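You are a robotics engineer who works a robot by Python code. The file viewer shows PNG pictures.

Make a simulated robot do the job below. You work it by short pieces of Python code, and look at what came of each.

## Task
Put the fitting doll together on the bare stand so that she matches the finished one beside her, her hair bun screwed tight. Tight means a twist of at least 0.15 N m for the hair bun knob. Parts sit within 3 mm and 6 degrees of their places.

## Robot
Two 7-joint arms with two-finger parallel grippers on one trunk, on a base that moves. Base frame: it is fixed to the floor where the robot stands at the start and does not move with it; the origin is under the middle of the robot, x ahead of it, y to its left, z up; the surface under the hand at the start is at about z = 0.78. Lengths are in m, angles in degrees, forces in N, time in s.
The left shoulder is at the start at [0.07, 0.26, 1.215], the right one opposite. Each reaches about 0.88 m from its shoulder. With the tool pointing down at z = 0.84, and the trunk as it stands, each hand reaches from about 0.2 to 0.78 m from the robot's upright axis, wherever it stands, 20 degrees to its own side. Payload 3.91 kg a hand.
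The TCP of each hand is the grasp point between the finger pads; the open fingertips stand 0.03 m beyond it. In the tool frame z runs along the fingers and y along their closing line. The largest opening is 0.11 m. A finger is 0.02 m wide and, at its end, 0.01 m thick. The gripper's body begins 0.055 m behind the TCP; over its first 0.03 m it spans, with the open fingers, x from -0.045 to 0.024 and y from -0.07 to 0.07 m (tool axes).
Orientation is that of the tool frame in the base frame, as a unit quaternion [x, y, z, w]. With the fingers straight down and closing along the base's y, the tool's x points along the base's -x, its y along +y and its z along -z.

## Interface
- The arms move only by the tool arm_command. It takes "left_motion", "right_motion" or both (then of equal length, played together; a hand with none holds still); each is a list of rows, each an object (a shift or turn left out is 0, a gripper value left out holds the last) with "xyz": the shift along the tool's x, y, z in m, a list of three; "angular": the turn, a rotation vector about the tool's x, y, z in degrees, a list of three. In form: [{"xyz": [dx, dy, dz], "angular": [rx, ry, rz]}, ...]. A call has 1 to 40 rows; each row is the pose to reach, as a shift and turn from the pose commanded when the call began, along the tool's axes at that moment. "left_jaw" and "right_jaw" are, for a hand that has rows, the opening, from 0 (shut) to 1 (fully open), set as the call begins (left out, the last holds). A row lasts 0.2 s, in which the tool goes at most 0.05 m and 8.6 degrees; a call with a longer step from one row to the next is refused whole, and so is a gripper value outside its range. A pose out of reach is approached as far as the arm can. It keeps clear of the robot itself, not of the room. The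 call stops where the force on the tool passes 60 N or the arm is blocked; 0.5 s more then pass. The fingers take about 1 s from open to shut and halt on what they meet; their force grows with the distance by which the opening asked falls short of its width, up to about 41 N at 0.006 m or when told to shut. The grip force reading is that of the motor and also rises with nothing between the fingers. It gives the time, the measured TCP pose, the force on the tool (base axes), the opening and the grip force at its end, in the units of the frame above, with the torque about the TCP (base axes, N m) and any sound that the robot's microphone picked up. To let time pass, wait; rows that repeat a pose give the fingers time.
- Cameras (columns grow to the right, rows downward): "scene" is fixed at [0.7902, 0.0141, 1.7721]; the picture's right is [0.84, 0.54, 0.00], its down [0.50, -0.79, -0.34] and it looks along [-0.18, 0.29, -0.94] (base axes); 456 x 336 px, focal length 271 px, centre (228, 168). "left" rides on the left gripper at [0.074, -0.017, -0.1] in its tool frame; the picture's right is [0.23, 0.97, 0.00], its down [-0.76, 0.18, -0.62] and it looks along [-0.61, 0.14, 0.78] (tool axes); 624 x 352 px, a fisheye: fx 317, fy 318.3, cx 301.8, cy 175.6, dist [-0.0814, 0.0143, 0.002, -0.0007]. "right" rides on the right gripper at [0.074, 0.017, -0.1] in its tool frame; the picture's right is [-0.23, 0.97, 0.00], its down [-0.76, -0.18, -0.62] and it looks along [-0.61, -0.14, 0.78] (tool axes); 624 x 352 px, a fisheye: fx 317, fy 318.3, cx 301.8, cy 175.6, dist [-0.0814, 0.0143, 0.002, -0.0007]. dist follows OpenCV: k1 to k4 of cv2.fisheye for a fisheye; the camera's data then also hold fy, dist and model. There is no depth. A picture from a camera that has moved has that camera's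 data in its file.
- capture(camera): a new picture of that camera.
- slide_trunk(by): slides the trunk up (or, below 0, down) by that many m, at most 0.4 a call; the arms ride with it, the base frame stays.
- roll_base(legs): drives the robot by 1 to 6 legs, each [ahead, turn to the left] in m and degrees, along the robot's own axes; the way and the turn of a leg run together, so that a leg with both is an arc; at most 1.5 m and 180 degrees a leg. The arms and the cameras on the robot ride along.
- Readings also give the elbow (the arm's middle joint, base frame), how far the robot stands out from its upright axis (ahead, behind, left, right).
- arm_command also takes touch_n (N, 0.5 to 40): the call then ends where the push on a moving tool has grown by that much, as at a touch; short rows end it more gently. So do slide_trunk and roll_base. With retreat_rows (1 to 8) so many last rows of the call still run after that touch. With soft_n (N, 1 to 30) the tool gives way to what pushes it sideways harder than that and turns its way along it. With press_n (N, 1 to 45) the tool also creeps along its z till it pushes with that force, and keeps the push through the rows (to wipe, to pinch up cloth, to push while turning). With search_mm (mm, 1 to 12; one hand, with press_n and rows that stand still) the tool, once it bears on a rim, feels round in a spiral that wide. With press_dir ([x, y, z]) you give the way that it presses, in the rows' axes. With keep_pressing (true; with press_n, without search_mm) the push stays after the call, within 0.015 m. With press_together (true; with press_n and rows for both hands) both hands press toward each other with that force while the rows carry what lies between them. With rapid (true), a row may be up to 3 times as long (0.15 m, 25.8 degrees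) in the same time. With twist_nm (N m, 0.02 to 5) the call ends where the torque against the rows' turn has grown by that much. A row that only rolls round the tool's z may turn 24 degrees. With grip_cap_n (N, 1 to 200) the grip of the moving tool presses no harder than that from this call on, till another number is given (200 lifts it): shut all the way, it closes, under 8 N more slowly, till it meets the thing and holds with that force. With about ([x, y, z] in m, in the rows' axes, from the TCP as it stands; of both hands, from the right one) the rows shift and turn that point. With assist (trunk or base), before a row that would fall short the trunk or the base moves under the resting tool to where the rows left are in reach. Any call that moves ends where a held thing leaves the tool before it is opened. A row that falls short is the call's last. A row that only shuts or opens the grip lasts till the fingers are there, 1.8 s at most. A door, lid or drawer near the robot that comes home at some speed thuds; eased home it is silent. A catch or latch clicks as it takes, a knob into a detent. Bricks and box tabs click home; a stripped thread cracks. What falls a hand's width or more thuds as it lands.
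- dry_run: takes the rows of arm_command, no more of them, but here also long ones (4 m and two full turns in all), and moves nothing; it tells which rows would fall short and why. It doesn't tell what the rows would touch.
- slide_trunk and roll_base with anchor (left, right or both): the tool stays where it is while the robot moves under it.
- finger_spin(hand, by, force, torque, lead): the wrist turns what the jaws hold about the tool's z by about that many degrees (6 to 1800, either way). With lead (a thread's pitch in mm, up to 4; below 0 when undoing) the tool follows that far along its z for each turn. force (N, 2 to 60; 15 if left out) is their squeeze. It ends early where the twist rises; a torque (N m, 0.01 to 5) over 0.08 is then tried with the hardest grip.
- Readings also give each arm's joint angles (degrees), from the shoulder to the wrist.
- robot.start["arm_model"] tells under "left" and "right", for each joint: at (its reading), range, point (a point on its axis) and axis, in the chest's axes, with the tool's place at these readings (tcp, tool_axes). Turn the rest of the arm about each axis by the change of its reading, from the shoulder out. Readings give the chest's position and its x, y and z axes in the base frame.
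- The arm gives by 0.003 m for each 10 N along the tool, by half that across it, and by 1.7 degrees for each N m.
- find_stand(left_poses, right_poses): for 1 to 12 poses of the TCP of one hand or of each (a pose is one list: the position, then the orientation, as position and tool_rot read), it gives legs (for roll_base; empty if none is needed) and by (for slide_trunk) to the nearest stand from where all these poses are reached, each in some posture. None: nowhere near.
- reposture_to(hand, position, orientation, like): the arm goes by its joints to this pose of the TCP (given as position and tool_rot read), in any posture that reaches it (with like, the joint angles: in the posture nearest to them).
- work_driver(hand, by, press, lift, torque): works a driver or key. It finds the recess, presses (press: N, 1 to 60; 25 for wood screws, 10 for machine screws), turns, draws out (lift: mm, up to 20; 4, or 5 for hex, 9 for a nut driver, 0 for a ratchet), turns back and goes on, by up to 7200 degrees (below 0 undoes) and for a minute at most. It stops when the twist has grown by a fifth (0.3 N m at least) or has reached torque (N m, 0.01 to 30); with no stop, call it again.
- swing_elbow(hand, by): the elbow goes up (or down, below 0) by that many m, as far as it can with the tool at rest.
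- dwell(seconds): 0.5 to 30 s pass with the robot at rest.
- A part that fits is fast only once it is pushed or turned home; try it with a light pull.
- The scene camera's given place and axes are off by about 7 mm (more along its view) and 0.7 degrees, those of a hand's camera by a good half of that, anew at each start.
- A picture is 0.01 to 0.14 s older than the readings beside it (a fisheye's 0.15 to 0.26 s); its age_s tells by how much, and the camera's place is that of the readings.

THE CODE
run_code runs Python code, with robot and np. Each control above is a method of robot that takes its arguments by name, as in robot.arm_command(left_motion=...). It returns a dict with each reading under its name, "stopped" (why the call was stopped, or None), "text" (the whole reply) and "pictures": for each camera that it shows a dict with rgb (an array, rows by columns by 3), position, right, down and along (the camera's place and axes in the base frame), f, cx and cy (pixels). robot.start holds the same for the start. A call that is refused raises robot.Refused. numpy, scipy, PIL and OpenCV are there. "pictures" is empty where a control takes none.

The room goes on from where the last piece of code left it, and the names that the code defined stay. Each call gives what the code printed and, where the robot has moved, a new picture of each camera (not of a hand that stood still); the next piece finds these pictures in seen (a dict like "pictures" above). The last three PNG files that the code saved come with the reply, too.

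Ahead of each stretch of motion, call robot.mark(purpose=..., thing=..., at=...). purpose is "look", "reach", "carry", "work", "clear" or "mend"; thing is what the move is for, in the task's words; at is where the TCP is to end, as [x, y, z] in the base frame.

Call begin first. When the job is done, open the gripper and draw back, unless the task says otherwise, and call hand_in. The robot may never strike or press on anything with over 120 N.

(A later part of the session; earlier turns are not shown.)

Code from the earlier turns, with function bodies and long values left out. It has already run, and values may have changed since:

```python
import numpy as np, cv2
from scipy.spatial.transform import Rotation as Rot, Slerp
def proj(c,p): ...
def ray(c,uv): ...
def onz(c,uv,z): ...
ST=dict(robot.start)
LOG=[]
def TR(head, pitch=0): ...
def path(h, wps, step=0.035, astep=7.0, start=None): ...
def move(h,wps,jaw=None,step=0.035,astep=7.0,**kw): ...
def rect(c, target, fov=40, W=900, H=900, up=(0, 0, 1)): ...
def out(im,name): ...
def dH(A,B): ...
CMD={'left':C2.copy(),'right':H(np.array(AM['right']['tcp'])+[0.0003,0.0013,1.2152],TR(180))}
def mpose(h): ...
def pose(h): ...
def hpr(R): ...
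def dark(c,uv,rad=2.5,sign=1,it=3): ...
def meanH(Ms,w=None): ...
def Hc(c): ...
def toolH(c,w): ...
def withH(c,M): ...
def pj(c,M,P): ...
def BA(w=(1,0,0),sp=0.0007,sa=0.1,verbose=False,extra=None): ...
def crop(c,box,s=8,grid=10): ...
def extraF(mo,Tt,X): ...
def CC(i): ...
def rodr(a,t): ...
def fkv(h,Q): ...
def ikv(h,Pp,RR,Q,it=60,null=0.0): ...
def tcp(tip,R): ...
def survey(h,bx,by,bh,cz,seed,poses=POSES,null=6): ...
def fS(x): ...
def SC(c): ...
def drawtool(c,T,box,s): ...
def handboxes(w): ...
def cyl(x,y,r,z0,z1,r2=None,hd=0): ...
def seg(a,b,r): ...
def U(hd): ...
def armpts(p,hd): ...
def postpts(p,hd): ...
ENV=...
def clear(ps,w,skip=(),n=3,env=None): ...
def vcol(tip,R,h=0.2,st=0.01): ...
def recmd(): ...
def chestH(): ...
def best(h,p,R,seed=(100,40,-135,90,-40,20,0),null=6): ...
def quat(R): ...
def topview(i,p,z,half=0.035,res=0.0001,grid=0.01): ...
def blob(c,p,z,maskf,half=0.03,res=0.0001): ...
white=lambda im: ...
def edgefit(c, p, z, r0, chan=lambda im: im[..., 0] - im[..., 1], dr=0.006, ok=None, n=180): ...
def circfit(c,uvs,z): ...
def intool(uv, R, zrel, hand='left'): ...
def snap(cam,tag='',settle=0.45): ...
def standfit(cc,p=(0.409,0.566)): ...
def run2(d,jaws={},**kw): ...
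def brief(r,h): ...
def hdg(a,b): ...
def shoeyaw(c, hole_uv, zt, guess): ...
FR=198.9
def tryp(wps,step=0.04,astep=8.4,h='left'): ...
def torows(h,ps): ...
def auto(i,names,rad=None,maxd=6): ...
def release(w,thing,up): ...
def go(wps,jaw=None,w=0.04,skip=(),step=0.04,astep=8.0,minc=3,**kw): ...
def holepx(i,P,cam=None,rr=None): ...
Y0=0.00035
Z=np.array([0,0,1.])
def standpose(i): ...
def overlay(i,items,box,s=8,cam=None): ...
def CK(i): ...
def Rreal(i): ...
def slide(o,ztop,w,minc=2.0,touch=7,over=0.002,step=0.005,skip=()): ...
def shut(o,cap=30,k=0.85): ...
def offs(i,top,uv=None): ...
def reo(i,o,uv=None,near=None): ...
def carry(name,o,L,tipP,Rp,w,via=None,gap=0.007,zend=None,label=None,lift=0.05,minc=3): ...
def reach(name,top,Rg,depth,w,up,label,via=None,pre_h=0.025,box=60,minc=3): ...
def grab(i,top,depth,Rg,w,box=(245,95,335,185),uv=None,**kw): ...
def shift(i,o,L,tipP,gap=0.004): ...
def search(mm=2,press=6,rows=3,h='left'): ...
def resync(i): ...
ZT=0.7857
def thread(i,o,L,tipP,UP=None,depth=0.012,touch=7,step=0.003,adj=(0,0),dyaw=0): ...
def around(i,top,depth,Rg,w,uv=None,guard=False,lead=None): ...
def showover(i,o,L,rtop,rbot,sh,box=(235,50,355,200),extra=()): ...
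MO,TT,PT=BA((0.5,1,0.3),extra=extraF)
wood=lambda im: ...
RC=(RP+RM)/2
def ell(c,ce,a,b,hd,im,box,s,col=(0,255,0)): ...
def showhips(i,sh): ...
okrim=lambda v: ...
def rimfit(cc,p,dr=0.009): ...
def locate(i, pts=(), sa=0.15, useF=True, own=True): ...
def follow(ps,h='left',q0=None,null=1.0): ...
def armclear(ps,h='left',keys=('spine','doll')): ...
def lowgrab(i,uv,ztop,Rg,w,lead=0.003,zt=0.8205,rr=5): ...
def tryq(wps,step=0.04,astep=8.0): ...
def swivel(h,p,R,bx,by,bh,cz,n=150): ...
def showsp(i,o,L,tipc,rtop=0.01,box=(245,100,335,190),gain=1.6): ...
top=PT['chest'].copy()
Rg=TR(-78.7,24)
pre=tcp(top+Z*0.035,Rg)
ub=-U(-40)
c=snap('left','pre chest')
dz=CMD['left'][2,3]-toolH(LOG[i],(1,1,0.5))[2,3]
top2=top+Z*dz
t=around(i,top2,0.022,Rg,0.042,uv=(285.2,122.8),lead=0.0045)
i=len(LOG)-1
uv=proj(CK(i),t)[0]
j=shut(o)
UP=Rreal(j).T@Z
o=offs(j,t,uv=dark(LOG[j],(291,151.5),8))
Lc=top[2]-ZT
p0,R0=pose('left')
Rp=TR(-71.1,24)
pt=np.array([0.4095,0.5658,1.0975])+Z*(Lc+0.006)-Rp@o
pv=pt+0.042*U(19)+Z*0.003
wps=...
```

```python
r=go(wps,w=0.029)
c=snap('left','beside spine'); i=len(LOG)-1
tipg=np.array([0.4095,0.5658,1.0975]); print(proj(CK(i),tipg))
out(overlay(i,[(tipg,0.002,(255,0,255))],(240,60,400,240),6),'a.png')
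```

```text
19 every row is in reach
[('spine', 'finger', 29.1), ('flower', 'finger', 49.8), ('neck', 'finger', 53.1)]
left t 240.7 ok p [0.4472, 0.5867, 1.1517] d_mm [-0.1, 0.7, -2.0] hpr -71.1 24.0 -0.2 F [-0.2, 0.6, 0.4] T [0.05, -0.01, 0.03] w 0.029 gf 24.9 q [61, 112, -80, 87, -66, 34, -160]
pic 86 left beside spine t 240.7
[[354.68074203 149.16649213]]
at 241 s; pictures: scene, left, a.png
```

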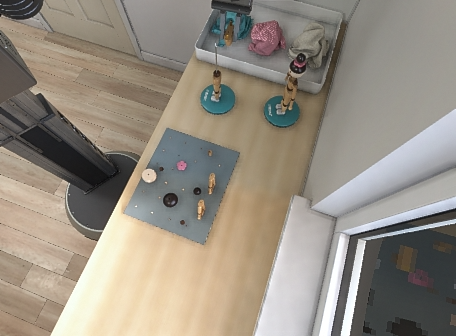

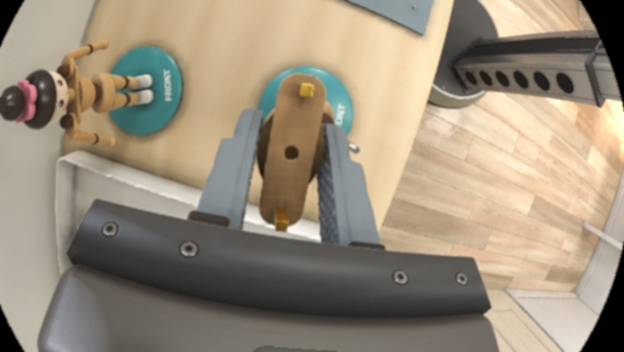

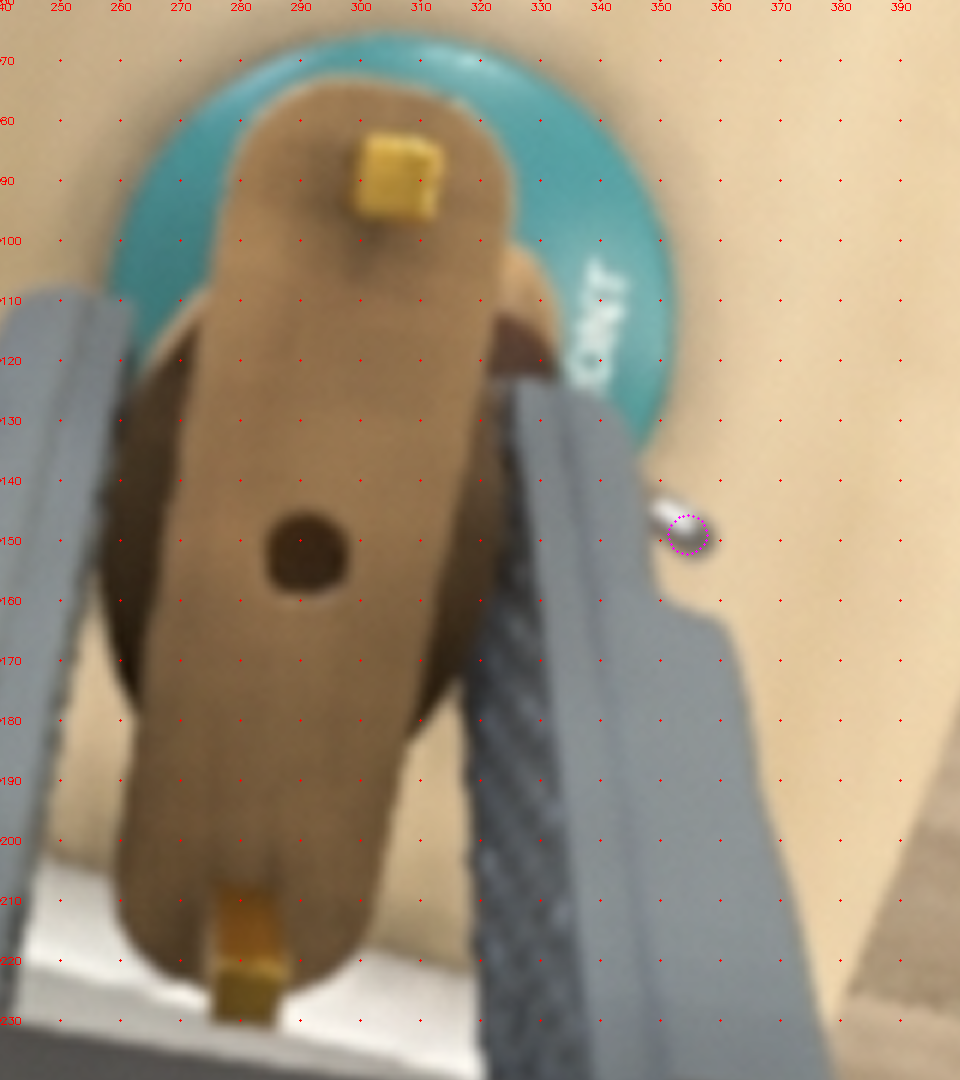

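```python
p,R=pose('left'); tz=(p+Rreal(i)@o)[2]; cc=CK(i)
a_,b_=onz(cc,(306.3,89.6),tz+0.015),onz(cc,(281.2,226.3),tz+0.015); print('pins',hdg(b_,a_),np.linalg.norm(a_-b_),(a_+b_)/2-(p+Rreal(i)@o))
e1=hdg(onz(cc,(262.3,180),tz),onz(cc,(275.7,100),tz)); e2=hdg(onz(cc,(305,200),tz),onz(cc,(323.5,105),tz)); print('edges',e1,e2)
barh=np.mean([hdg(b_,a_),e1,e2]); dy=(FR+90-360)-barh; print('yaw fix',dy)
tipc=onz(cc,(355,149.3),1.0975); print(tipc)
out(rect(CC(i),(0.667,0.659,0.98),48,900,900),'b.png')
def thread(i,o,L,tipP,UP=None,depth=0.012,touch=7,step=0.003,adj=(0,0),dyaw=0):
    p,R=pose('left'); Rr=Rreal(i); D=np.eye(3)
    if UP is not None:
        a=Rr@UP; D=Rot.from_rotvec(np.cross(a,Z)).as_matrix(); print('tilt fix deg %.2f'%np.degrees(np.linalg.norm(np.cross(a,Z))))
    D=Rot.from_euler('z',dyaw,degrees=True).as_matrix()@D
    b=p+D@Rr@o-Z*L; d=tipP-b; d[:2]+=adj; print('foot to tip mm',(d*1000).round(1)); R2=D@R
    q=p+[d[0],d[1],min(d[2]+0.004,-0.0005)]; n=np.linalg.norm(d[:2]); wps=[]
    if n>0.006: wps=[(q+np.r_[-d[:2]/n*0.002,0.001],R2,0.005)]
    wps+=[(q,R2,0.0012),(p+[d[0],d[1],d[2]-depth],R2,step)]
    r=move('left',wps,touch_n=touch); print('foot below tip mm %.1f'%((tipP[2]-(mpose('left')[0]+R@o-Z*L)[2])*1000)); return r
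r=thread(i,o,Lc,tipc,UP,depth=0.02,dyaw=dy)
c=snap('left','chest on'); i=len(LOG)-1; out(crop(c,(220,50,380,250),5),'a.png')
```

```text
pins -69.89773881840824 0.054497591089420185 [-4.84925641e-05  1.97800936e-04  1.50000000e-02]
edges -69.79122487335981 -69.81908694041906
yaw fix -1.2639831226043299
[0.4092824  0.56576727 1.0975    ]
tilt fix deg 0.18
foot to tip mm [-39.8 -13.7  -9. ]
left t 244.9 ok p [0.4081, 0.5723, 1.1238] d_mm [0.6, -0.0, -0.9] hpr -72.7 24.0 -0.1 F [-0.7, 0.6, -0.1] T [-0.03, 0.05, -0.02] w 0.029 gf 24.4 q [65, 116, -89, 96, -58, 31, -158]
foot below tip mm 20.9
pic 87 left chest on t 244.9
at 245 s; pictures: scene, left, b.png, a.png
```

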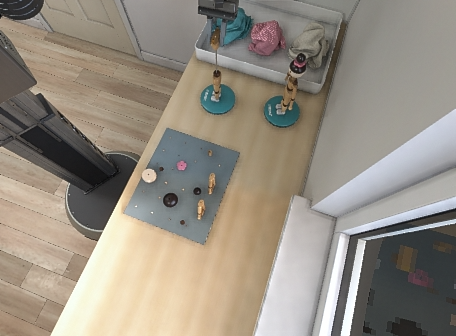

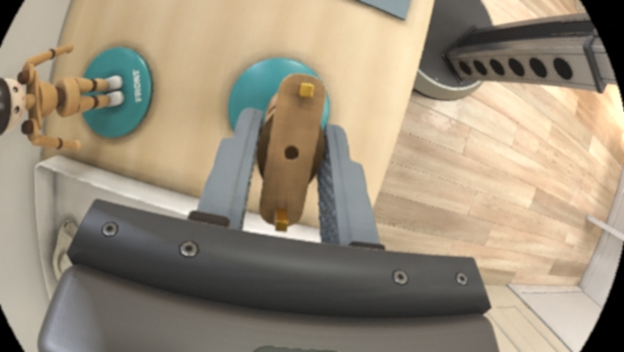

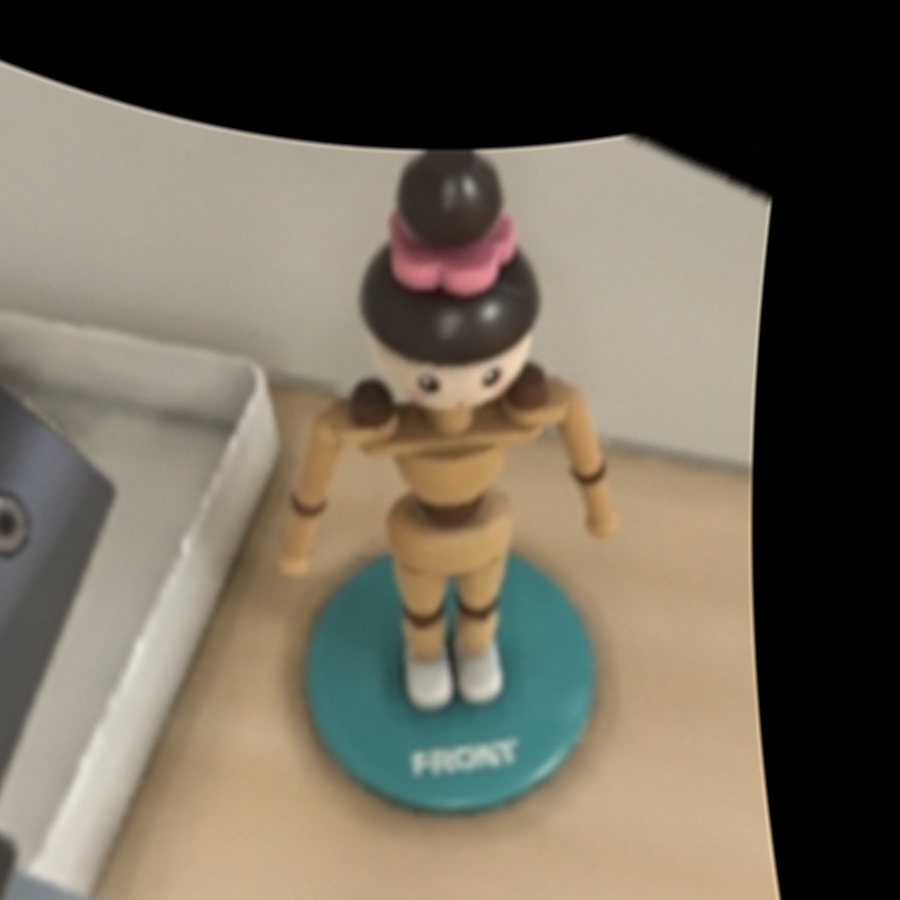

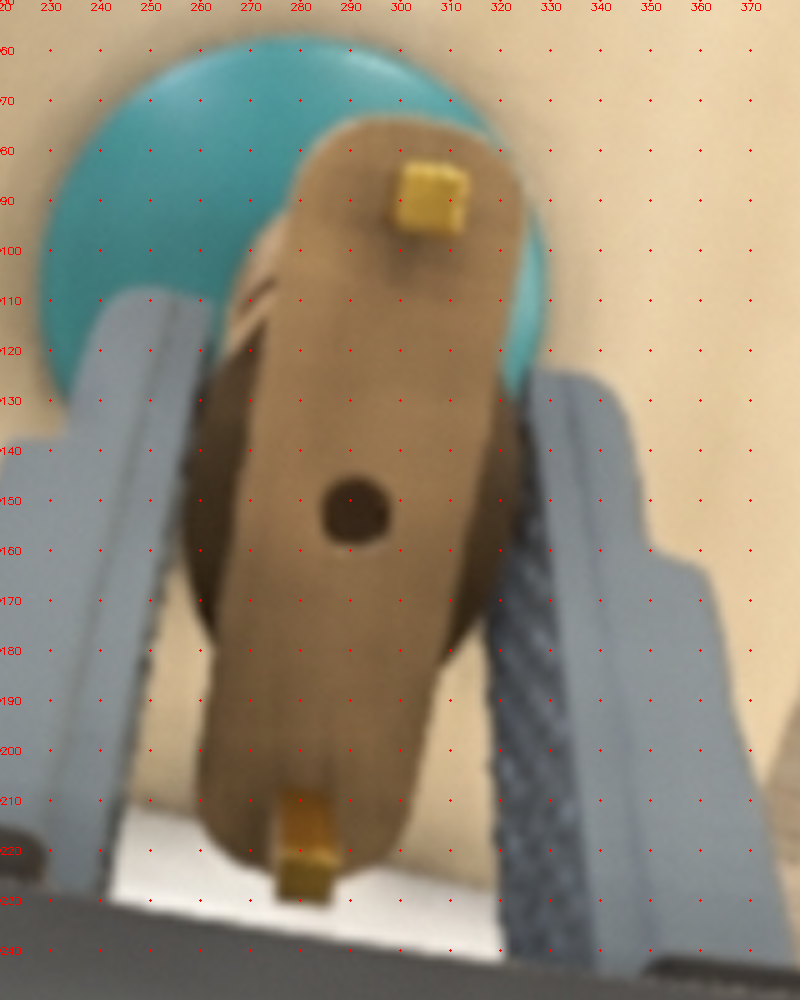

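```python
p,R=pose('left'); ax=(p+Rreal(i)@o); ENV['spine']=cyl(ax[0],ax[1],.0025,.9385,1.097)
r=slide(o,0.997,0.029,minc=2.0,over=0.005,skip=('body','waistOn'),touch=6); print('top at',(mpose('left')[0]+Rp@o)[2])
c=snap('left','chest down'); i=len(LOG)-1; out(crop(c,(200,40,400,300),4),'b.png')
T=locate(i); print('bar heading',hpr(T[:3,:3])[0]-hpr(Rreal(86))[0]+barh, 'hole',T[:3,3]+T[:3,:3]@o)
```

```text
goes to 0.9974 short of seat mm -5.0
left t 250.8 STOP p [0.4075, 0.5724, 1.0004] d_mm [0.0, 0.1, -0.0] hpr -72.8 23.9 -0.1 F [0.9, 0.1, 1.7] T [-0.06, -0.01, 0.02] w 0.029 gf 24.5 q [73, 106, -119, 88, -35, 29, -157]
   > stopped in row 26 (left hand): the force on the tool changed by as much as was asked; the commanded pose now lies on the row's line, as far along as the tool got
top at 0.9950041307281455
pic 88 left chest down t 250.8
locate: tool - cmd mm [-0.3  0.9  0.3] rot [-0.04  0.01  0.02] sd [0.4 0.6 0.3] n 109 159 pt res []
bar heading -71.39269333544847 hole [0.40895803 0.56666751 0.99527764]
at 251 s; pictures: scene, left, b.png
```

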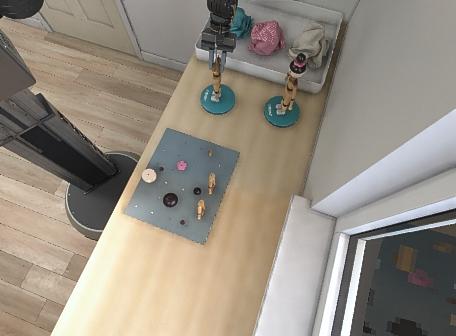

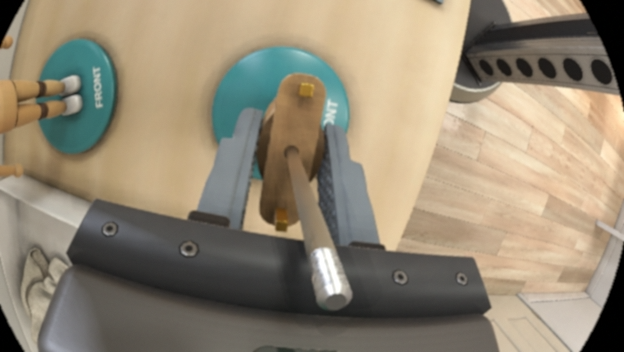

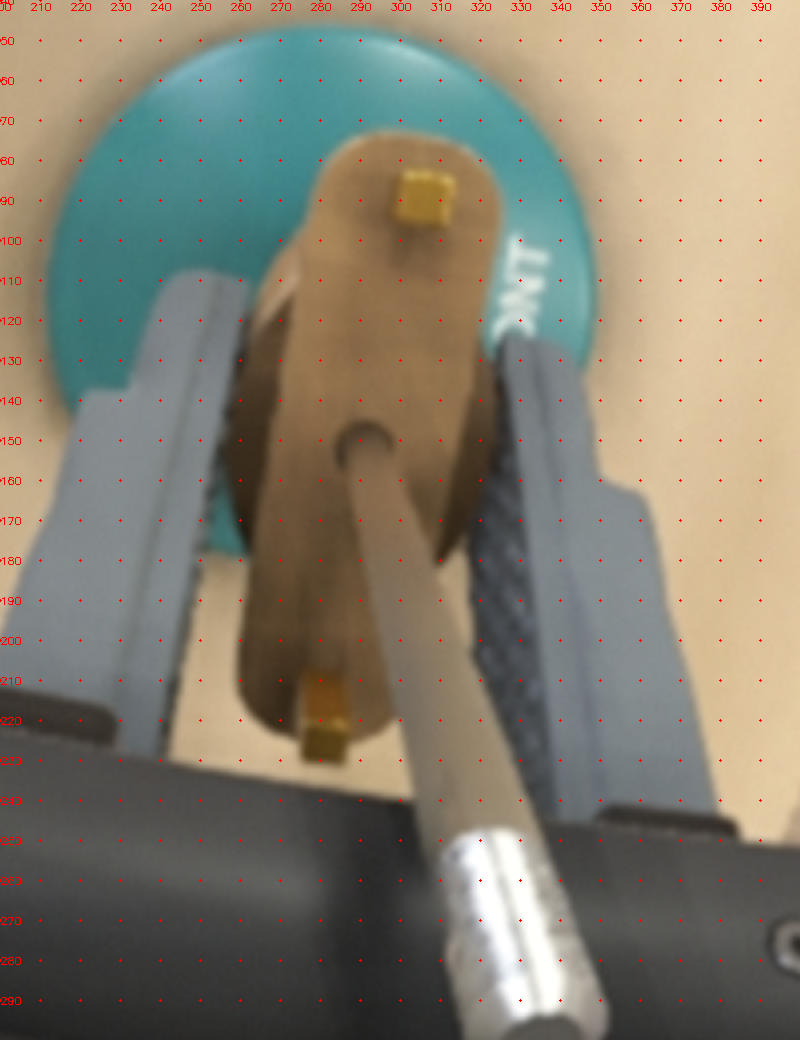

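```python
Tc=T; ch=T[:3,3]+T[:3,:3]@o; ZC=0.9953
d=ray(withH(LOG[i],T@MO['left']),(335,301)); cp=(T@MO['left'])[:3,3]; s=((RC[:2]-cp[:2])@d[:2])/(d[:2]@d[:2]); print('spine tip',cp+s*d)
p0,R0=release(0.046,'chest',0.03)
c=snap('left','released'); out(crop(c,(200,40,400,300),3),'b.png')
ENV['spine']=cyl(*RC[:2],.0025,.9385,1.098)
PINP=np.r_[RC[:2],ZC+0.015]+0.027*U(108.9); PINM=np.r_[RC[:2],ZC+0.015]-0.027*U(108.9)
ENV['chestOn']=np.vstack([cyl(*RC[:2],.021,.954,.989,.0147,109),cyl(*RC[:2],.034,.989,ZC,.012,109),cyl(*PINP[:2],.003,ZC,PINP[2]),cyl(*PINM[:2],.003,ZC,PINP[2])])
top=PT['armB'].copy(); Rg=TR(101,20); pre=tcp(top-0.005*U(101)+Z*0.03,Rg); ub=-U(-72)
robot.mark(purpose='reach',thing='first arm',at=tcp(top-Z*0.009,Rg).tolist())
wps=[(p0+Z*0.012,R0,0.012),(p0+Z*0.04+ub*0.012,R0),(p0+Z*0.055+ub*0.055,TR(-70,24)),(np.array([0.305,0.58,1.06]),TR(-50,24)),(np.array([0.32,0.45,1.04]),TR(-20,22)),(np.array([0.50,0.27,1.0]),TR(60,20)),(pre+[-0.02,-0.003,0.03],TR(96,20)),(pre+[-0.003,0,0.014],Rg,0.035),(pre+Z*0.005,Rg),(pre+Z*0.001,Rg),(pre,Rg)]
r=go(wps,w=0.046)
c=snap('left','pre armB'); i=len(LOG)-1; uv=proj(CK(i),top)[0]; print(uv); out(crop(c,(uv[0]-60,uv[1]-50,uv[0]+60,uv[1]+90),7),'a.png')
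out(topview(i,top-0.01*U(101),top[2],0.035,0.0001),'c.png')
```

```text
spine tip [0.40928988 0.56623759 1.095053  ]
left t 251.4 ok p [0.4077, 0.5723, 0.9995] d_mm [0.2, -0.0, -0.9] hpr -72.7 23.9 -0.1 F [0.2, 1.0, 0.0] T [0.0, 0.01, 0.02] w 0.0461 gf 0.0 q [73, 106, -120, 88, -35, 29, -157]
pic 89 left released t 251.4
31 every row is in reach
[('spine', 'body', 16.7), ('chestOn', 'finger', 17.1), ('armB', 'finger', 31.4)]
left t 258.0 ok p [0.6066, 0.2185, 0.9501] d_mm [-0.8, -1.9, -0.6] hpr 100.8 20.0 0.2 F [-0.1, 0.1, 0.1] T [0.01, 0.0, 0.0] w 0.0461 gf 0.0 q [80, 34, -120, 77, -73, -5, 77]
pic 90 left pre armB t 258.0
[289.37665967 114.46445115]
at 258 s; pictures: scene, left, b.png, a.png, c.png
```

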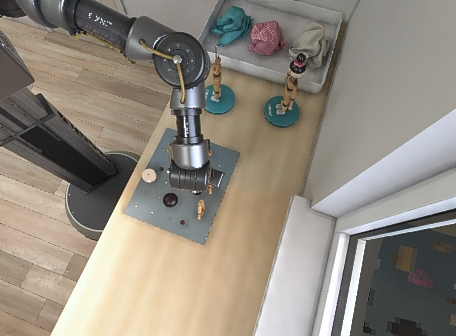

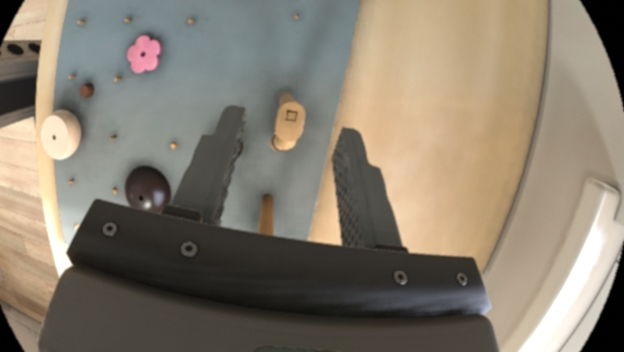

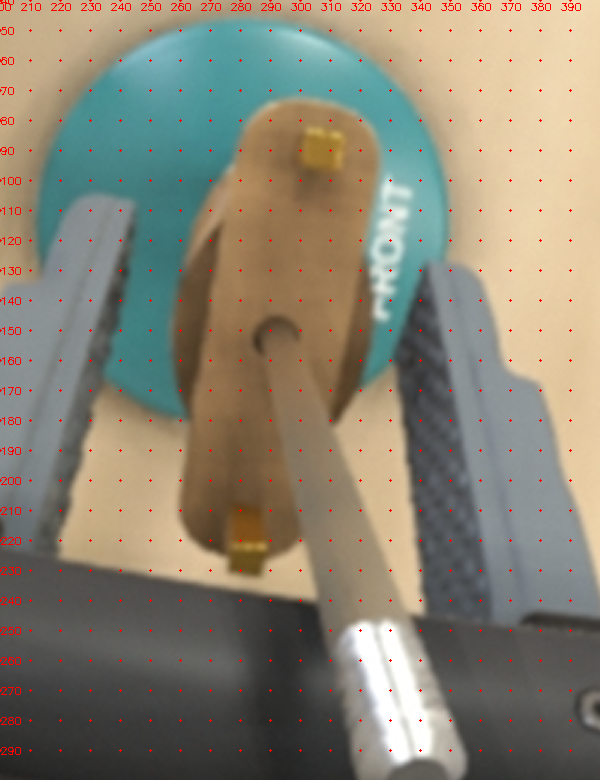

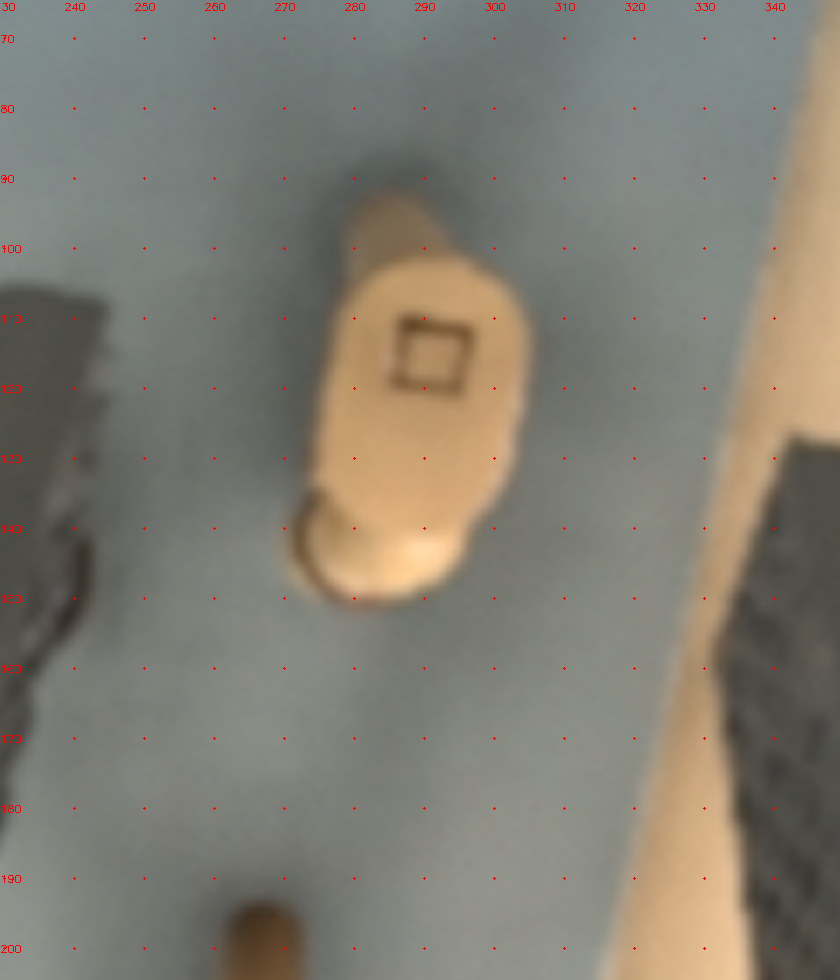

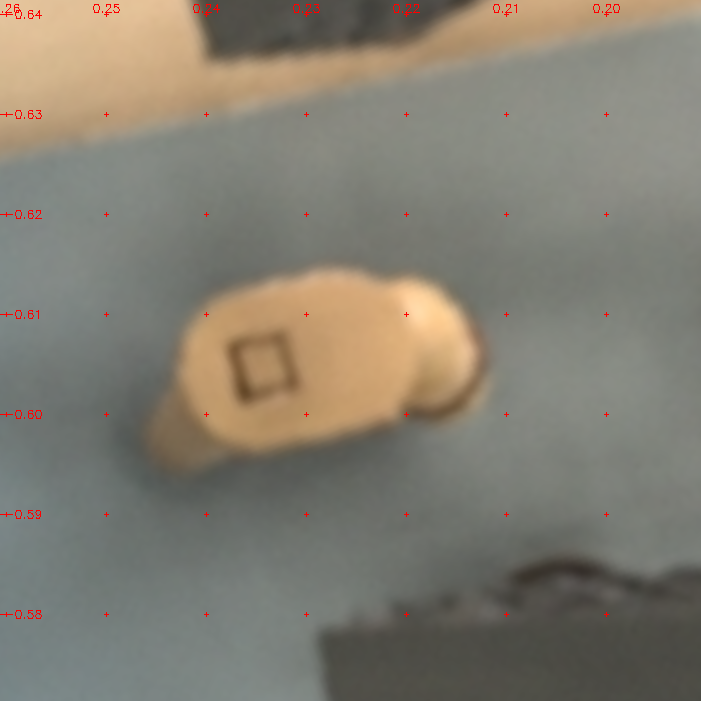

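```python
def armgrab(i,uv,top,Rg,hd):
    dz=CMD['left'][2,3]-toolH(LOG[i],(1,1,0.5))[2,3]
    t=onz(CK(i),uv,top[2]+dz); pg=tcp(t-0.0065*U(hd),Rg)-Y0*Rg[:,1]; pg[2]=t[2]+0.0265; p0,_=pose('left'); print(t.round(4),pg.round(4))
    r=move('left',[(np.r_[pg[:2],p0[2]-0.016],Rg,0.008),(pg+Z*0.004,Rg,0.008),(pg+Z*0.001,Rg),(pg,Rg),(pg,Rg)],jaw=0.028/0.11)
    snap('left','around tab'); return t
t=armgrab(i,(290.9,115.4),top,Rg,101); i=len(LOG)-1
out(overlay(i,[(t,0.003,(0,255,0))],(240,85,340,185),8),'a.png'); print(proj(CK(i),t))
```

```text
[0.6055 0.2353 0.8931] [0.6083 0.2188 0.9196]
left t 259.7 ok p [0.6084, 0.2188, 0.9203] d_mm [0.1, 0.0, 0.7] hpr 100.8 20.0 0.2 F [0.1, -0.3, 0.1] T [0.02, 0.01, 0.01] w 0.0279 gf 0.0 q [77, 32, -120, 71, -70, -5, 74]
pic 91 left around tab t 259.7
[[293.37176144 120.97467352]]
at 260 s; pictures: scene, left, a.png
```

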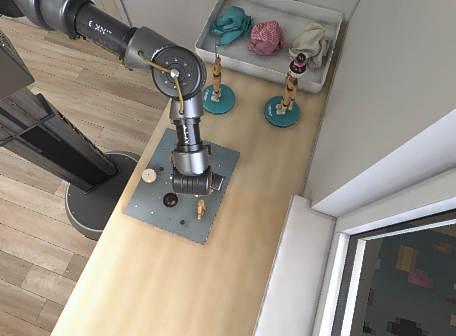

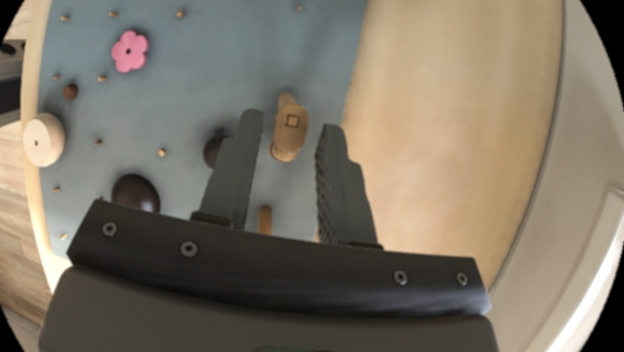

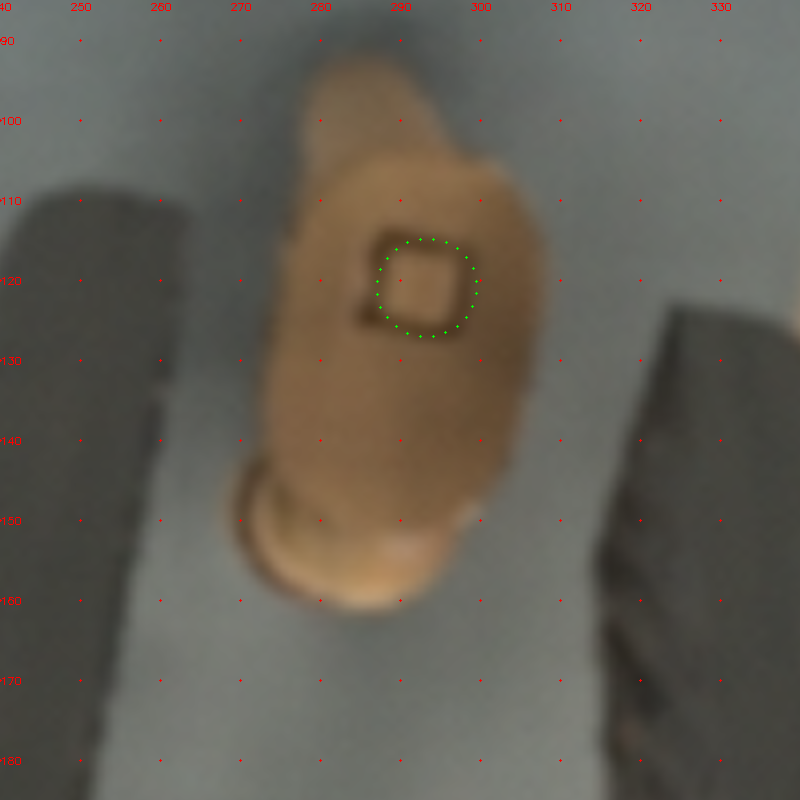

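```python
o=offs(i,t,uv=(292.3,120.6)); j=shut(o,cap=200); UP=Rreal(j).T@Z
p,R=pose('left'); robot.mark(purpose='carry',thing='first arm',at=(PINM-Z*0.007-TR(108.9,20)@o).tolist())
r=move('left',[(p+Z*0.016,R)],step=0.003,touch_n=8)
c=snap('left','arm lifted'); k=len(LOG)-1
out(np.hstack([crop(LOG[j],(255,85,335,185),8),crop(LOG[k],(255,85,335,185),8)]),'a.png')
```

```text
px [292.3 120.6] in tool mm [ 6.8 -0.3 30.7]
left t 260.7 ok p [0.6071, 0.2186, 0.9191] d_mm [-0.7, -0.1, -0.5] hpr 100.8 20.0 0.2 F [-0.2, 0.5, -0.3] T [0.01, 0.0, 0.04] w 0.0149 gf 41.5 q [77, 32, -120, 72, -70, -6, 74]
pic 92 left gripped t 260.7
left t 262.3 ok p [0.6061, 0.2174, 0.9353] d_mm [-1.7, -1.3, -0.3] hpr 100.8 20.0 0.2 F [0.3, 1.1, -0.4] T [0.02, -0.01, 0.0] w 0.0149 gf 40.7 q [78, 33, -120, 75, -72, -6, 76]
pic 93 left arm lifted t 262.3
at 262 s; pictures: scene, left, a.png
```

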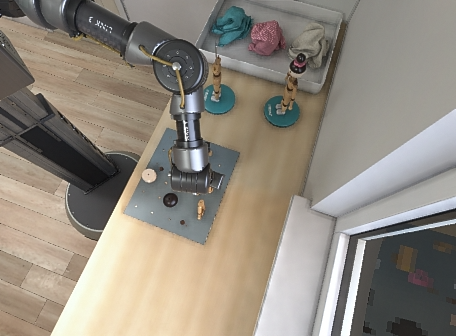

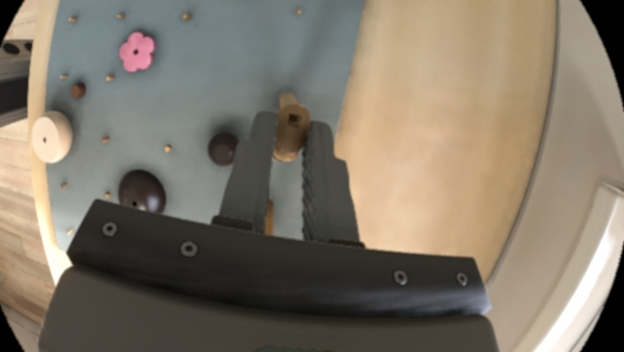

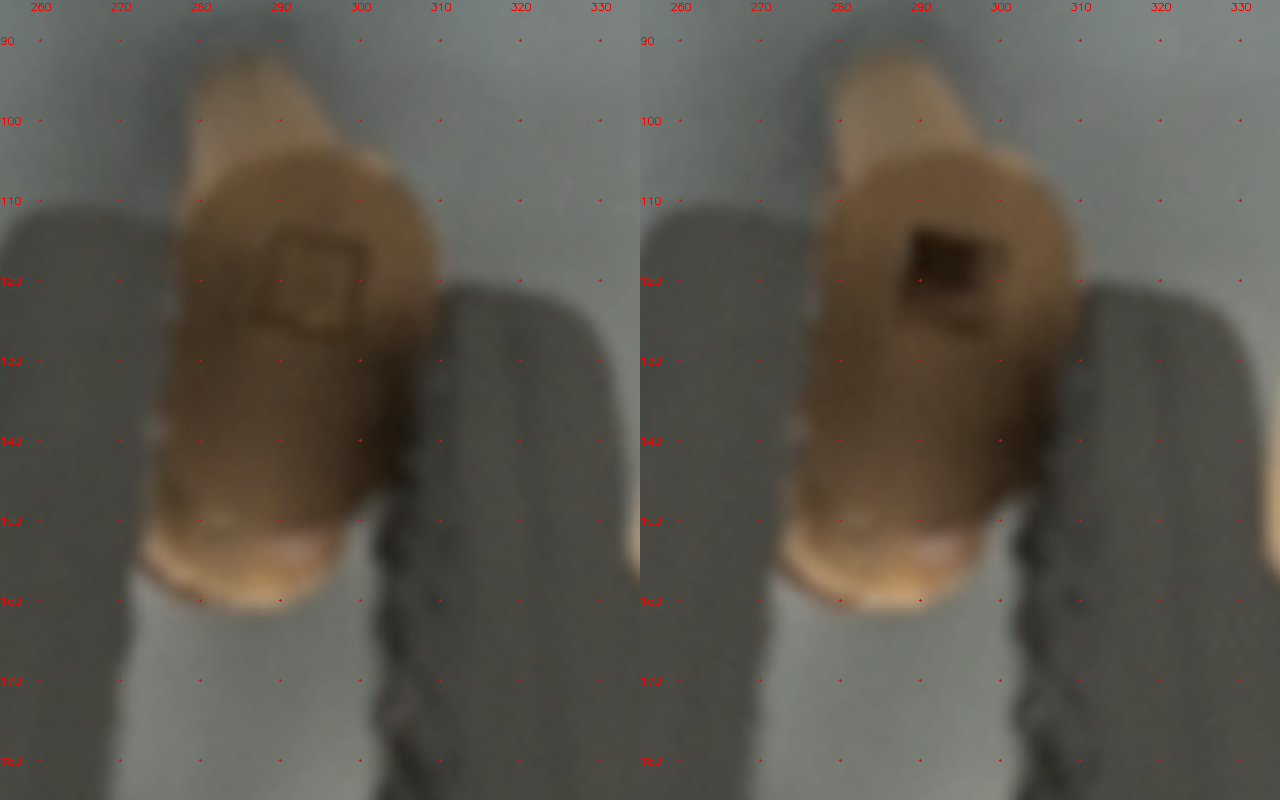

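```python
o=reo(k,o,uv=(294.1,120.3)); La=0.008
ENV.pop('armB',None); p0,R0=pose('left'); Rp=TR(108.9,20)
pt=PINM+Z*(La+0.005)-Rp@o; pv=pt-0.016*U(108.9)+Z*0.002
wps=[(p0+Z*0.03,R0,0.02),(p0+Z*0.07+[-0.035,-0.005,0],R0),(np.array([0.47,0.36,1.04]),TR(106,20)),(pv+[0.014,-0.04,0.006],Rp),(pv+[0.004,-0.011,0.002],Rp),(pv+[0.001,-0.002,0],Rp),(pv,Rp),(pv,Rp)]
print(tryq(wps+[(pt,Rp),(pt-Z*0.02,Rp)]),armclear(path('left',wps+[(pt-Z*0.02,Rp)])))
r=go(wps,w=0.015)
c=snap('left','before pin M'); i=len(LOG)-1
def sq(c,ce,h,hd,im,box,s,col):
    pts=proj(c,[ce+h*np.sqrt(2)*U(hd+45+90*k) for k in range(4)])
    for q in pts: cv2.circle(im,(int((q[0]-box[0])*s),int((q[1]-box[1])*s)),2,col,-1)
def showpin(i,o,pins,box=(240,20,350,170),s=7,gain=1.0):
    cc=CK(i); im=np.ascontiguousarray(np.clip(crop(LOG[i],box,s)*gain,0,255).astype(np.uint8)); p,R=pose('left'); t=p+Rreal(i)@o; hd=hpr(Rreal(i))[0]
    sq(cc,t,0.003,hd,im,box,s,(0,255,0)); sq(cc,t-Z*La,0.003,hd,im,box,s,(255,255,0))
    for q in pins: sq(cc,q,0.0023,108.9,im,box,s,(255,0,255))
    out(im,'a.png')
showpin(i,o,[PINM,PINP],box=(240,0,350,170),s=6)
```

```text
px [294.1 120.3] in tool mm [ 7.1  0.5 30.8]
row 13, 14, 15, 16, 17 (row 13: joint 3, 5 at its end (1 is at the shoulder); short by 0.021 m and 0.0 degrees; another po ({'spine': 99, 'doll': 226}, [101.0, 92.0, -130.0, 111.0, -81.0, -21.0, 60.0])
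16 left hand would fall short: row 13, 14, 15, 16 (row 13: joint 3, 5 at its end (1 is at the shoulder); short by 0.021 m and 0.0 degrees; another posture of the arm reaches the last pose; with assist th
[('chestOn', 'finger', 19.7), ('spine', 'finger', 37.9), ('postB', 'finger', 49.5)]
Traceback (most recent call last):
  File "code100", line 7, in <module>
    r=go(wps,w=0.015)
  File "code41", line 9, in go
    if not ok or cl[0][2]<minc: raise RuntimeError('path not ok')
                                ^^^^^^^^^^^^^^^^^^^^^^^^^^^^^^^^^
RuntimeError: path not ok
at 262 s; pictures: scene
```

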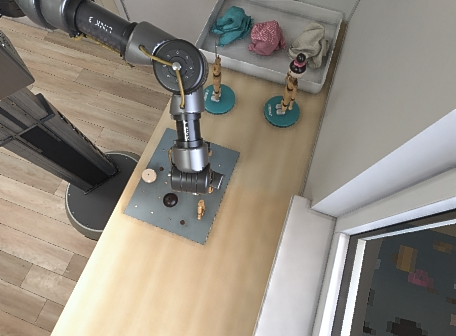

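```python
print(ST['chest position'],ST['trunk travel left (down, up)'])
for bh in(-20,-10,0,10):
    Q,mg,el=swivel('left',pt,Rp,0,0,bh,1.425,600); k=(Q[:,2]<0)&(Q[:,4]<0); idx=np.argsort(Q[k][:,0]); Qs=Q[k][idx]; ms=mg[k][idx]
    print(bh,[(int(ms[n]),Qs[n,:6].round().astype(int).tolist()) for n in np.linspace(0,len(Qs)-1,5).astype(int)])
st=[(p0+Z*0.03,R0,0.02),(p0+Z*0.07+[-0.035,-0.005,0],R0)]; en=[(pv,Rp),(pt,Rp),(pt-Z*0.02,Rp)]
for nm,mid in {'low':[(np.array([0.44,0.40,0.98]),Rp),(pv+[0.006,-0.02,-0.0],Rp)],
  'wide':[(np.array([0.53,0.47,1.03]),Rp),(pv+[0.05,0.0,0.01],Rp)],
  'upright':[(np.array([0.47,0.36,1.04]),TR(106,5)),(pv+[0.01,-0.03,0.01],TR(109,8))],
  'near':[(np.array([0.36,0.40,1.0]),Rp),(pv+[-0.05,-0.02,0.01],Rp)],
  'fine':[(np.array([0.47,0.36,1.04]),TR(106,20)),(pv+[0.014,-0.04,0.006],Rp,0.012)]}.items():
    print(nm,tryq(st+mid+en))
```

```text
[0.0009, 0.0001, 1.4079] [-0.918, 0.022]
-20 [(1, [-64, 140, -37, 115, -2, -8]), (10, [-6, 94, -28, 112, -74, -19]), (5, [46, 92, -76, 111, -78, -20]), (4, [78, 92, -108, 111, -80, -20]), (1, [118, 93, -144, 111, -83, -21])]
-10 [(1, [-64, 146, -19, 111, -16, -3]), (5, [-60, 132, -5, 111, -36, -6]), (3, [90, 75, -118, 107, -81, -18]), (7, [99, 73, -130, 107, -77, -16]), (0, [109, 69, -147, 108, -69, -14])]
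0 [(1, [87, 59, -113, 99, -83, -15]), (3, [90, 58, -118, 99, -80, -14]), (9, [96, 56, -128, 100, -75, -12]), (8, [102, 53, -139, 101, -68, -9]), (1, [105, 51, -146, 102, -63, -7])]
10 [(0, [86, 43, -110, 88, -84, -14]), (8, [92, 41, -123, 90, -76, -9]), (12, [96, 39, -129, 91, -71, -6]), (9, [99, 36, -138, 92, -66, -3]), (0, [103, 33, -147, 93, -58, 1])]
low row 13, 14, 15 (row 13: joint 3, 5 at its end (1 is at the shoulder); short by 0.004 m and 0.0 degrees; another posture of
wide row 14, 15, 16 (row 14: joint 3, 5 at its end (1 is at the shoulder); short by 0.01 m and 0.0 degrees; another posture of 
upright row 15 (row 15: joint 5 at its end (1 is at the shoulder); short by 0.004 m and 2.0 degrees; another posture of the arm re
near row 14, 15, 16, 17, 18 (row 14: joint 3, 5 at its end (1 is at the shoulder); short by 0.006 m and 0.0 degrees; another po
fine row 20, 21, 22 (row 20: joint 3, 5 at its end (1 is at the shoulder); short by 0.012 m and 0.0 degrees; another posture of
at 262 s; pictures: scene
```

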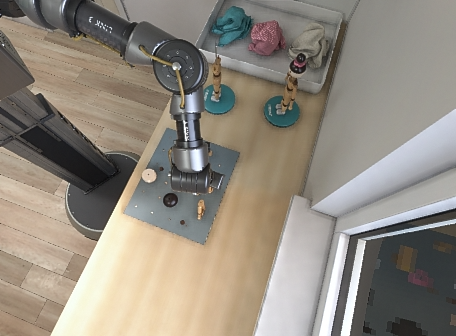

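```python
for pt_ in(0,4,8,20):
    R=TR(108.9,pt_); q=PINM+Z*0.04-0.009*U(108.9)
    print(pt_,tryq(st+[(np.array([0.47,0.36,1.02]),TR(106,pt_)),(q+[0.01,-0.03,0.005],R),(q,R),(q-Z*0.02,R)]),clear([(tcp(np.r_[(PINM-0.0065*U(108.9))[:2],ZC+0.004],R),R)],0.028,('chestOn',),1))
Rp=TR(-71.1,20); pt=PINP+Z*(La+0.005)-Rp@o; pv=pt-0.016*U(-71.1)+Z*0.002
wps=st+[(np.array([0.42,0.33,1.04]),TR(40,20)),(np.array([0.305,0.50,1.06]),TR(-30,20)),(np.array([0.305,0.61,1.06]),TR(-62,20)),(pv+[-0.035,0.012,0.006],Rp),(pv+[-0.01,0.004,0.002],Rp),(pv+[-0.002,0.001,0],Rp),(pv,Rp),(pv,Rp)]
print(tryq(wps+[(pt,Rp),(pt-Z*0.02,Rp)]),armclear(path('left',wps+[(pt-Z*0.02,Rp)])))
def heldclear(ps,pts,skip=()):
    res={}
    for kx,E in ENV.items():
        if kx in skip: continue
        E=E[::2]; b=9
        for p,R in ps:
            W=p+pts@R.T
            if np.linalg.norm(W.mean(0)[:2]-E.mean(0)[:2])<0.2: b=min(b,np.linalg.norm(W[:,None]-E[None],axis=2).min())
        res[kx]=round(b*1000)
    return sorted(res.items(),key=lambda kv:kv[1])[:3]
AP=(armpts(p0+R0@o,-79)[::12]-p0)@R0
ps=path('left',wps,0.04,8); print(len(ps),heldclear(ps,AP),clear(ps,0.015))
```

```text
0 OK 15 [('spine', 'body', 7.1)]
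4 OK 15 [('spine', 'body', 13.1)]
8 OK 15 [('spine', 'body', 19.2)]
20 row 13, 14 (row 13: joint 3, 5 at its end (1 is at the shoulder); short by 0.017 m and 0.0 degrees; another posture of the [('spine', 'finger', 24.7)]
row 14, 15, 16 (row 14: joint 3, 4 at its end (1 is at the shoulder); short by 0.025 m and 8.0 degrees; another posture of ({'spine': 99, 'doll': 228}, [74.0, 110.0, -114.0, 85.0, -45.0, 27.0, -162.0])
31 [('postB', 14), ('chestOn', 14), ('spine', 36)] [('chestOn', 'finger', 19.8), ('postB', 'finger', 35.1), ('spine', 'finger', 37.9)]
at 262 s; pictures: scene
```

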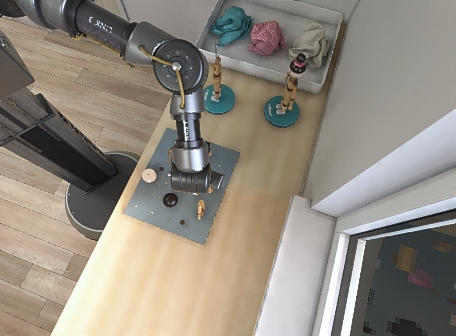

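```python
wps=st+[(np.array([0.52,0.27,1.02]),TR(45,20)),(np.array([0.44,0.37,1.03]),TR(-25,20)),(np.array([0.31,0.50,1.05]),TR(-58,20)),(np.array([0.31,0.61,1.06]),TR(-68,20)),(pv+[-0.035,0.012,0.006],Rp),(pv+[-0.01,0.004,0.002],Rp),(pv+[-0.002,0.001,0],Rp),(pv,Rp),(pv,Rp)]
res=tryq(wps+[(pt,Rp),(pt-Z*0.02,Rp)]); ps=path('left',wps,0.04,8); hc=heldclear(ps[1:],AP); print(res,hc)
if res.startswith('OK') and hc[0][1]>8:
    robot.mark(purpose='carry',thing='first arm',at=(pt-Z*0.02).tolist())
    r=go(wps,w=0.015)
    c=snap('left','before pin P'); i=len(LOG)-1
    def sq(c,ce,h,hd,im,box,s,col):
        pts=proj(c,[ce+h*np.sqrt(2)*U(hd+45+90*k) for k in range(4)])
        for q in pts: cv2.circle(im,(int((q[0]-box[0])*s),int((q[1]-box[1])*s)),2,col,-1)
    def showpin(i,o,pins,box=(240,20,350,170),s=7,gain=1.0):
        cc=CK(i); im=np.ascontiguousarray(np.clip(crop(LOG[i],box,s)*gain,0,255).astype(np.uint8)); p,R=pose('left'); t=p+Rreal(i)@o; hd=hpr(Rreal(i))[0]
        sq(cc,t,0.003,hd,im,box,s,(0,255,0)); sq(cc,t-Z*La,0.003,hd,im,box,s,(255,255,0))
        for q in pins: sq(cc,q,0.0023,108.9,im,box,s,(255,0,255))
        out(im,'a.png')
    showpin(i,o,[PINM,PINP],box=(240,0,380,170),s=6)
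```

```text
OK 36 [('chestOn', 14), ('postB', 18), ('spine', 36)]
34 every row is in reach
[('chestOn', 'finger', 19.8), ('spine', 'finger', 37.9), ('postB', 'finger', 49.5)]
left t 269.1 ok p [0.3915, 0.6227, 1.0521] d_mm [1.5, -0.3, 0.3] hpr -71.4 19.9 -0.3 F [-0.4, -0.5, 0.5] T [-0.05, -0.03, -0.02] w 0.0149 gf 41.1 q [63, 110, -106, 85, -42, 32, -161]
pic 94 left before pin P t 269.1
at 269 s; pictures: scene, left, a.png
```

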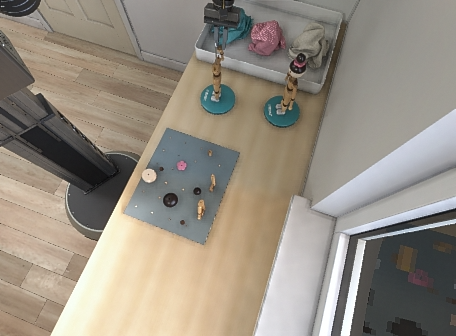

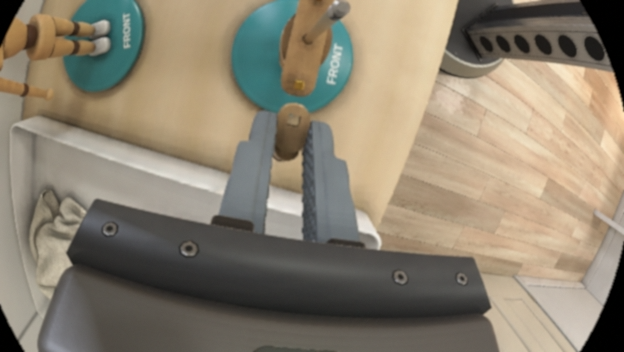

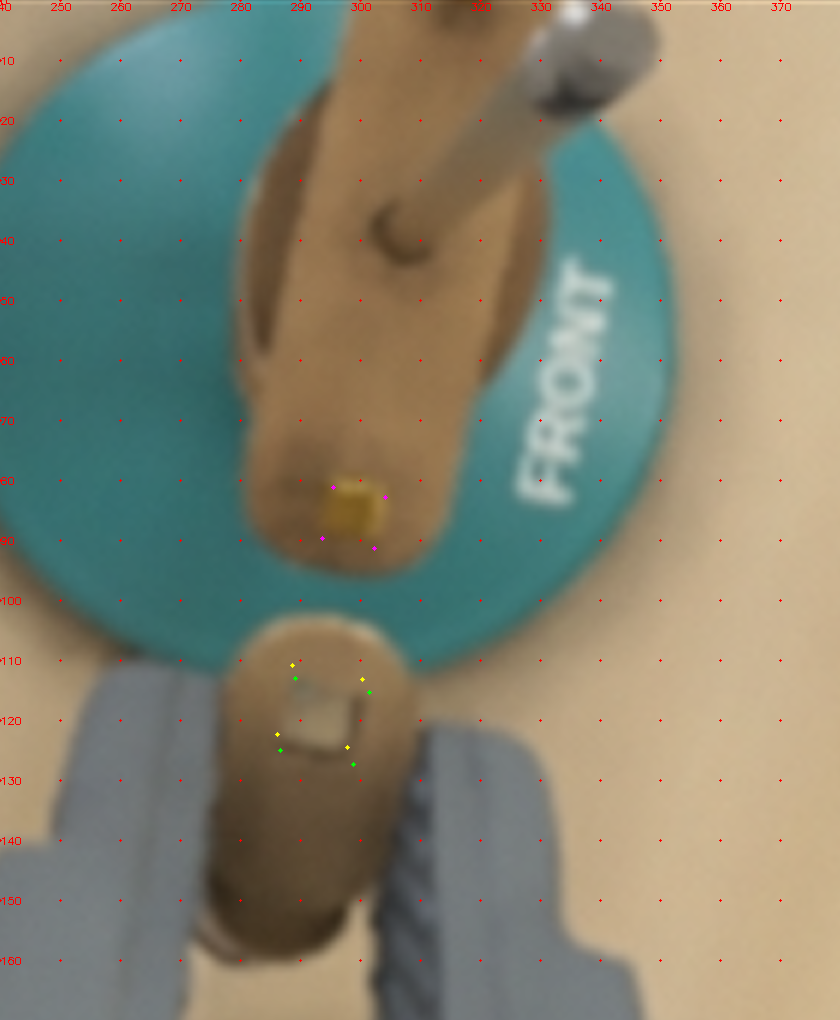

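```python
import inspect
print(i,o,La,UP,PINP,PINM)
print(pose('left'))
```

```text
94 [0.00706773 0.00050785 0.03076686] 0.008 [ 0.34199956  0.00281701 -0.93969589] [0.40025423 0.5914943  1.0103    ] [0.41774577 0.5404057  1.0103    ]
(array([0.38999218, 0.62303514, 1.05179409]), array([[ 3.04382808e-01, -9.46085359e-01,  1.10786282e-01],
       [-8.89029430e-01, -3.23917418e-01, -3.23580250e-01],
       [ 3.42020143e-01, -1.38777878e-17, -9.39692621e-01]]))
at 269 s; pictures: none, as the robot has not moved
```

```python
print(onz(CK(94),(299.3,84.6),1.0103), PINP, onz(CK(94),(299.3,84.6),1.0128))
print(dH(CMD['left'],toolH(LOG[94],(1,1,0.5))))
showpin(94,o,[PINP],box=(250,40,350,170),s=7,gain=1.3)
```

```text
[0.40057725 0.59062472 1.0103    ] [0.40025423 0.5914943  1.0103    ] [0.40078058 0.59060397 1.0128    ]
([0.82, -1.4, 0.23], [0.13, -0.02, 0.29])
at 269 s; pictures: a.png
```

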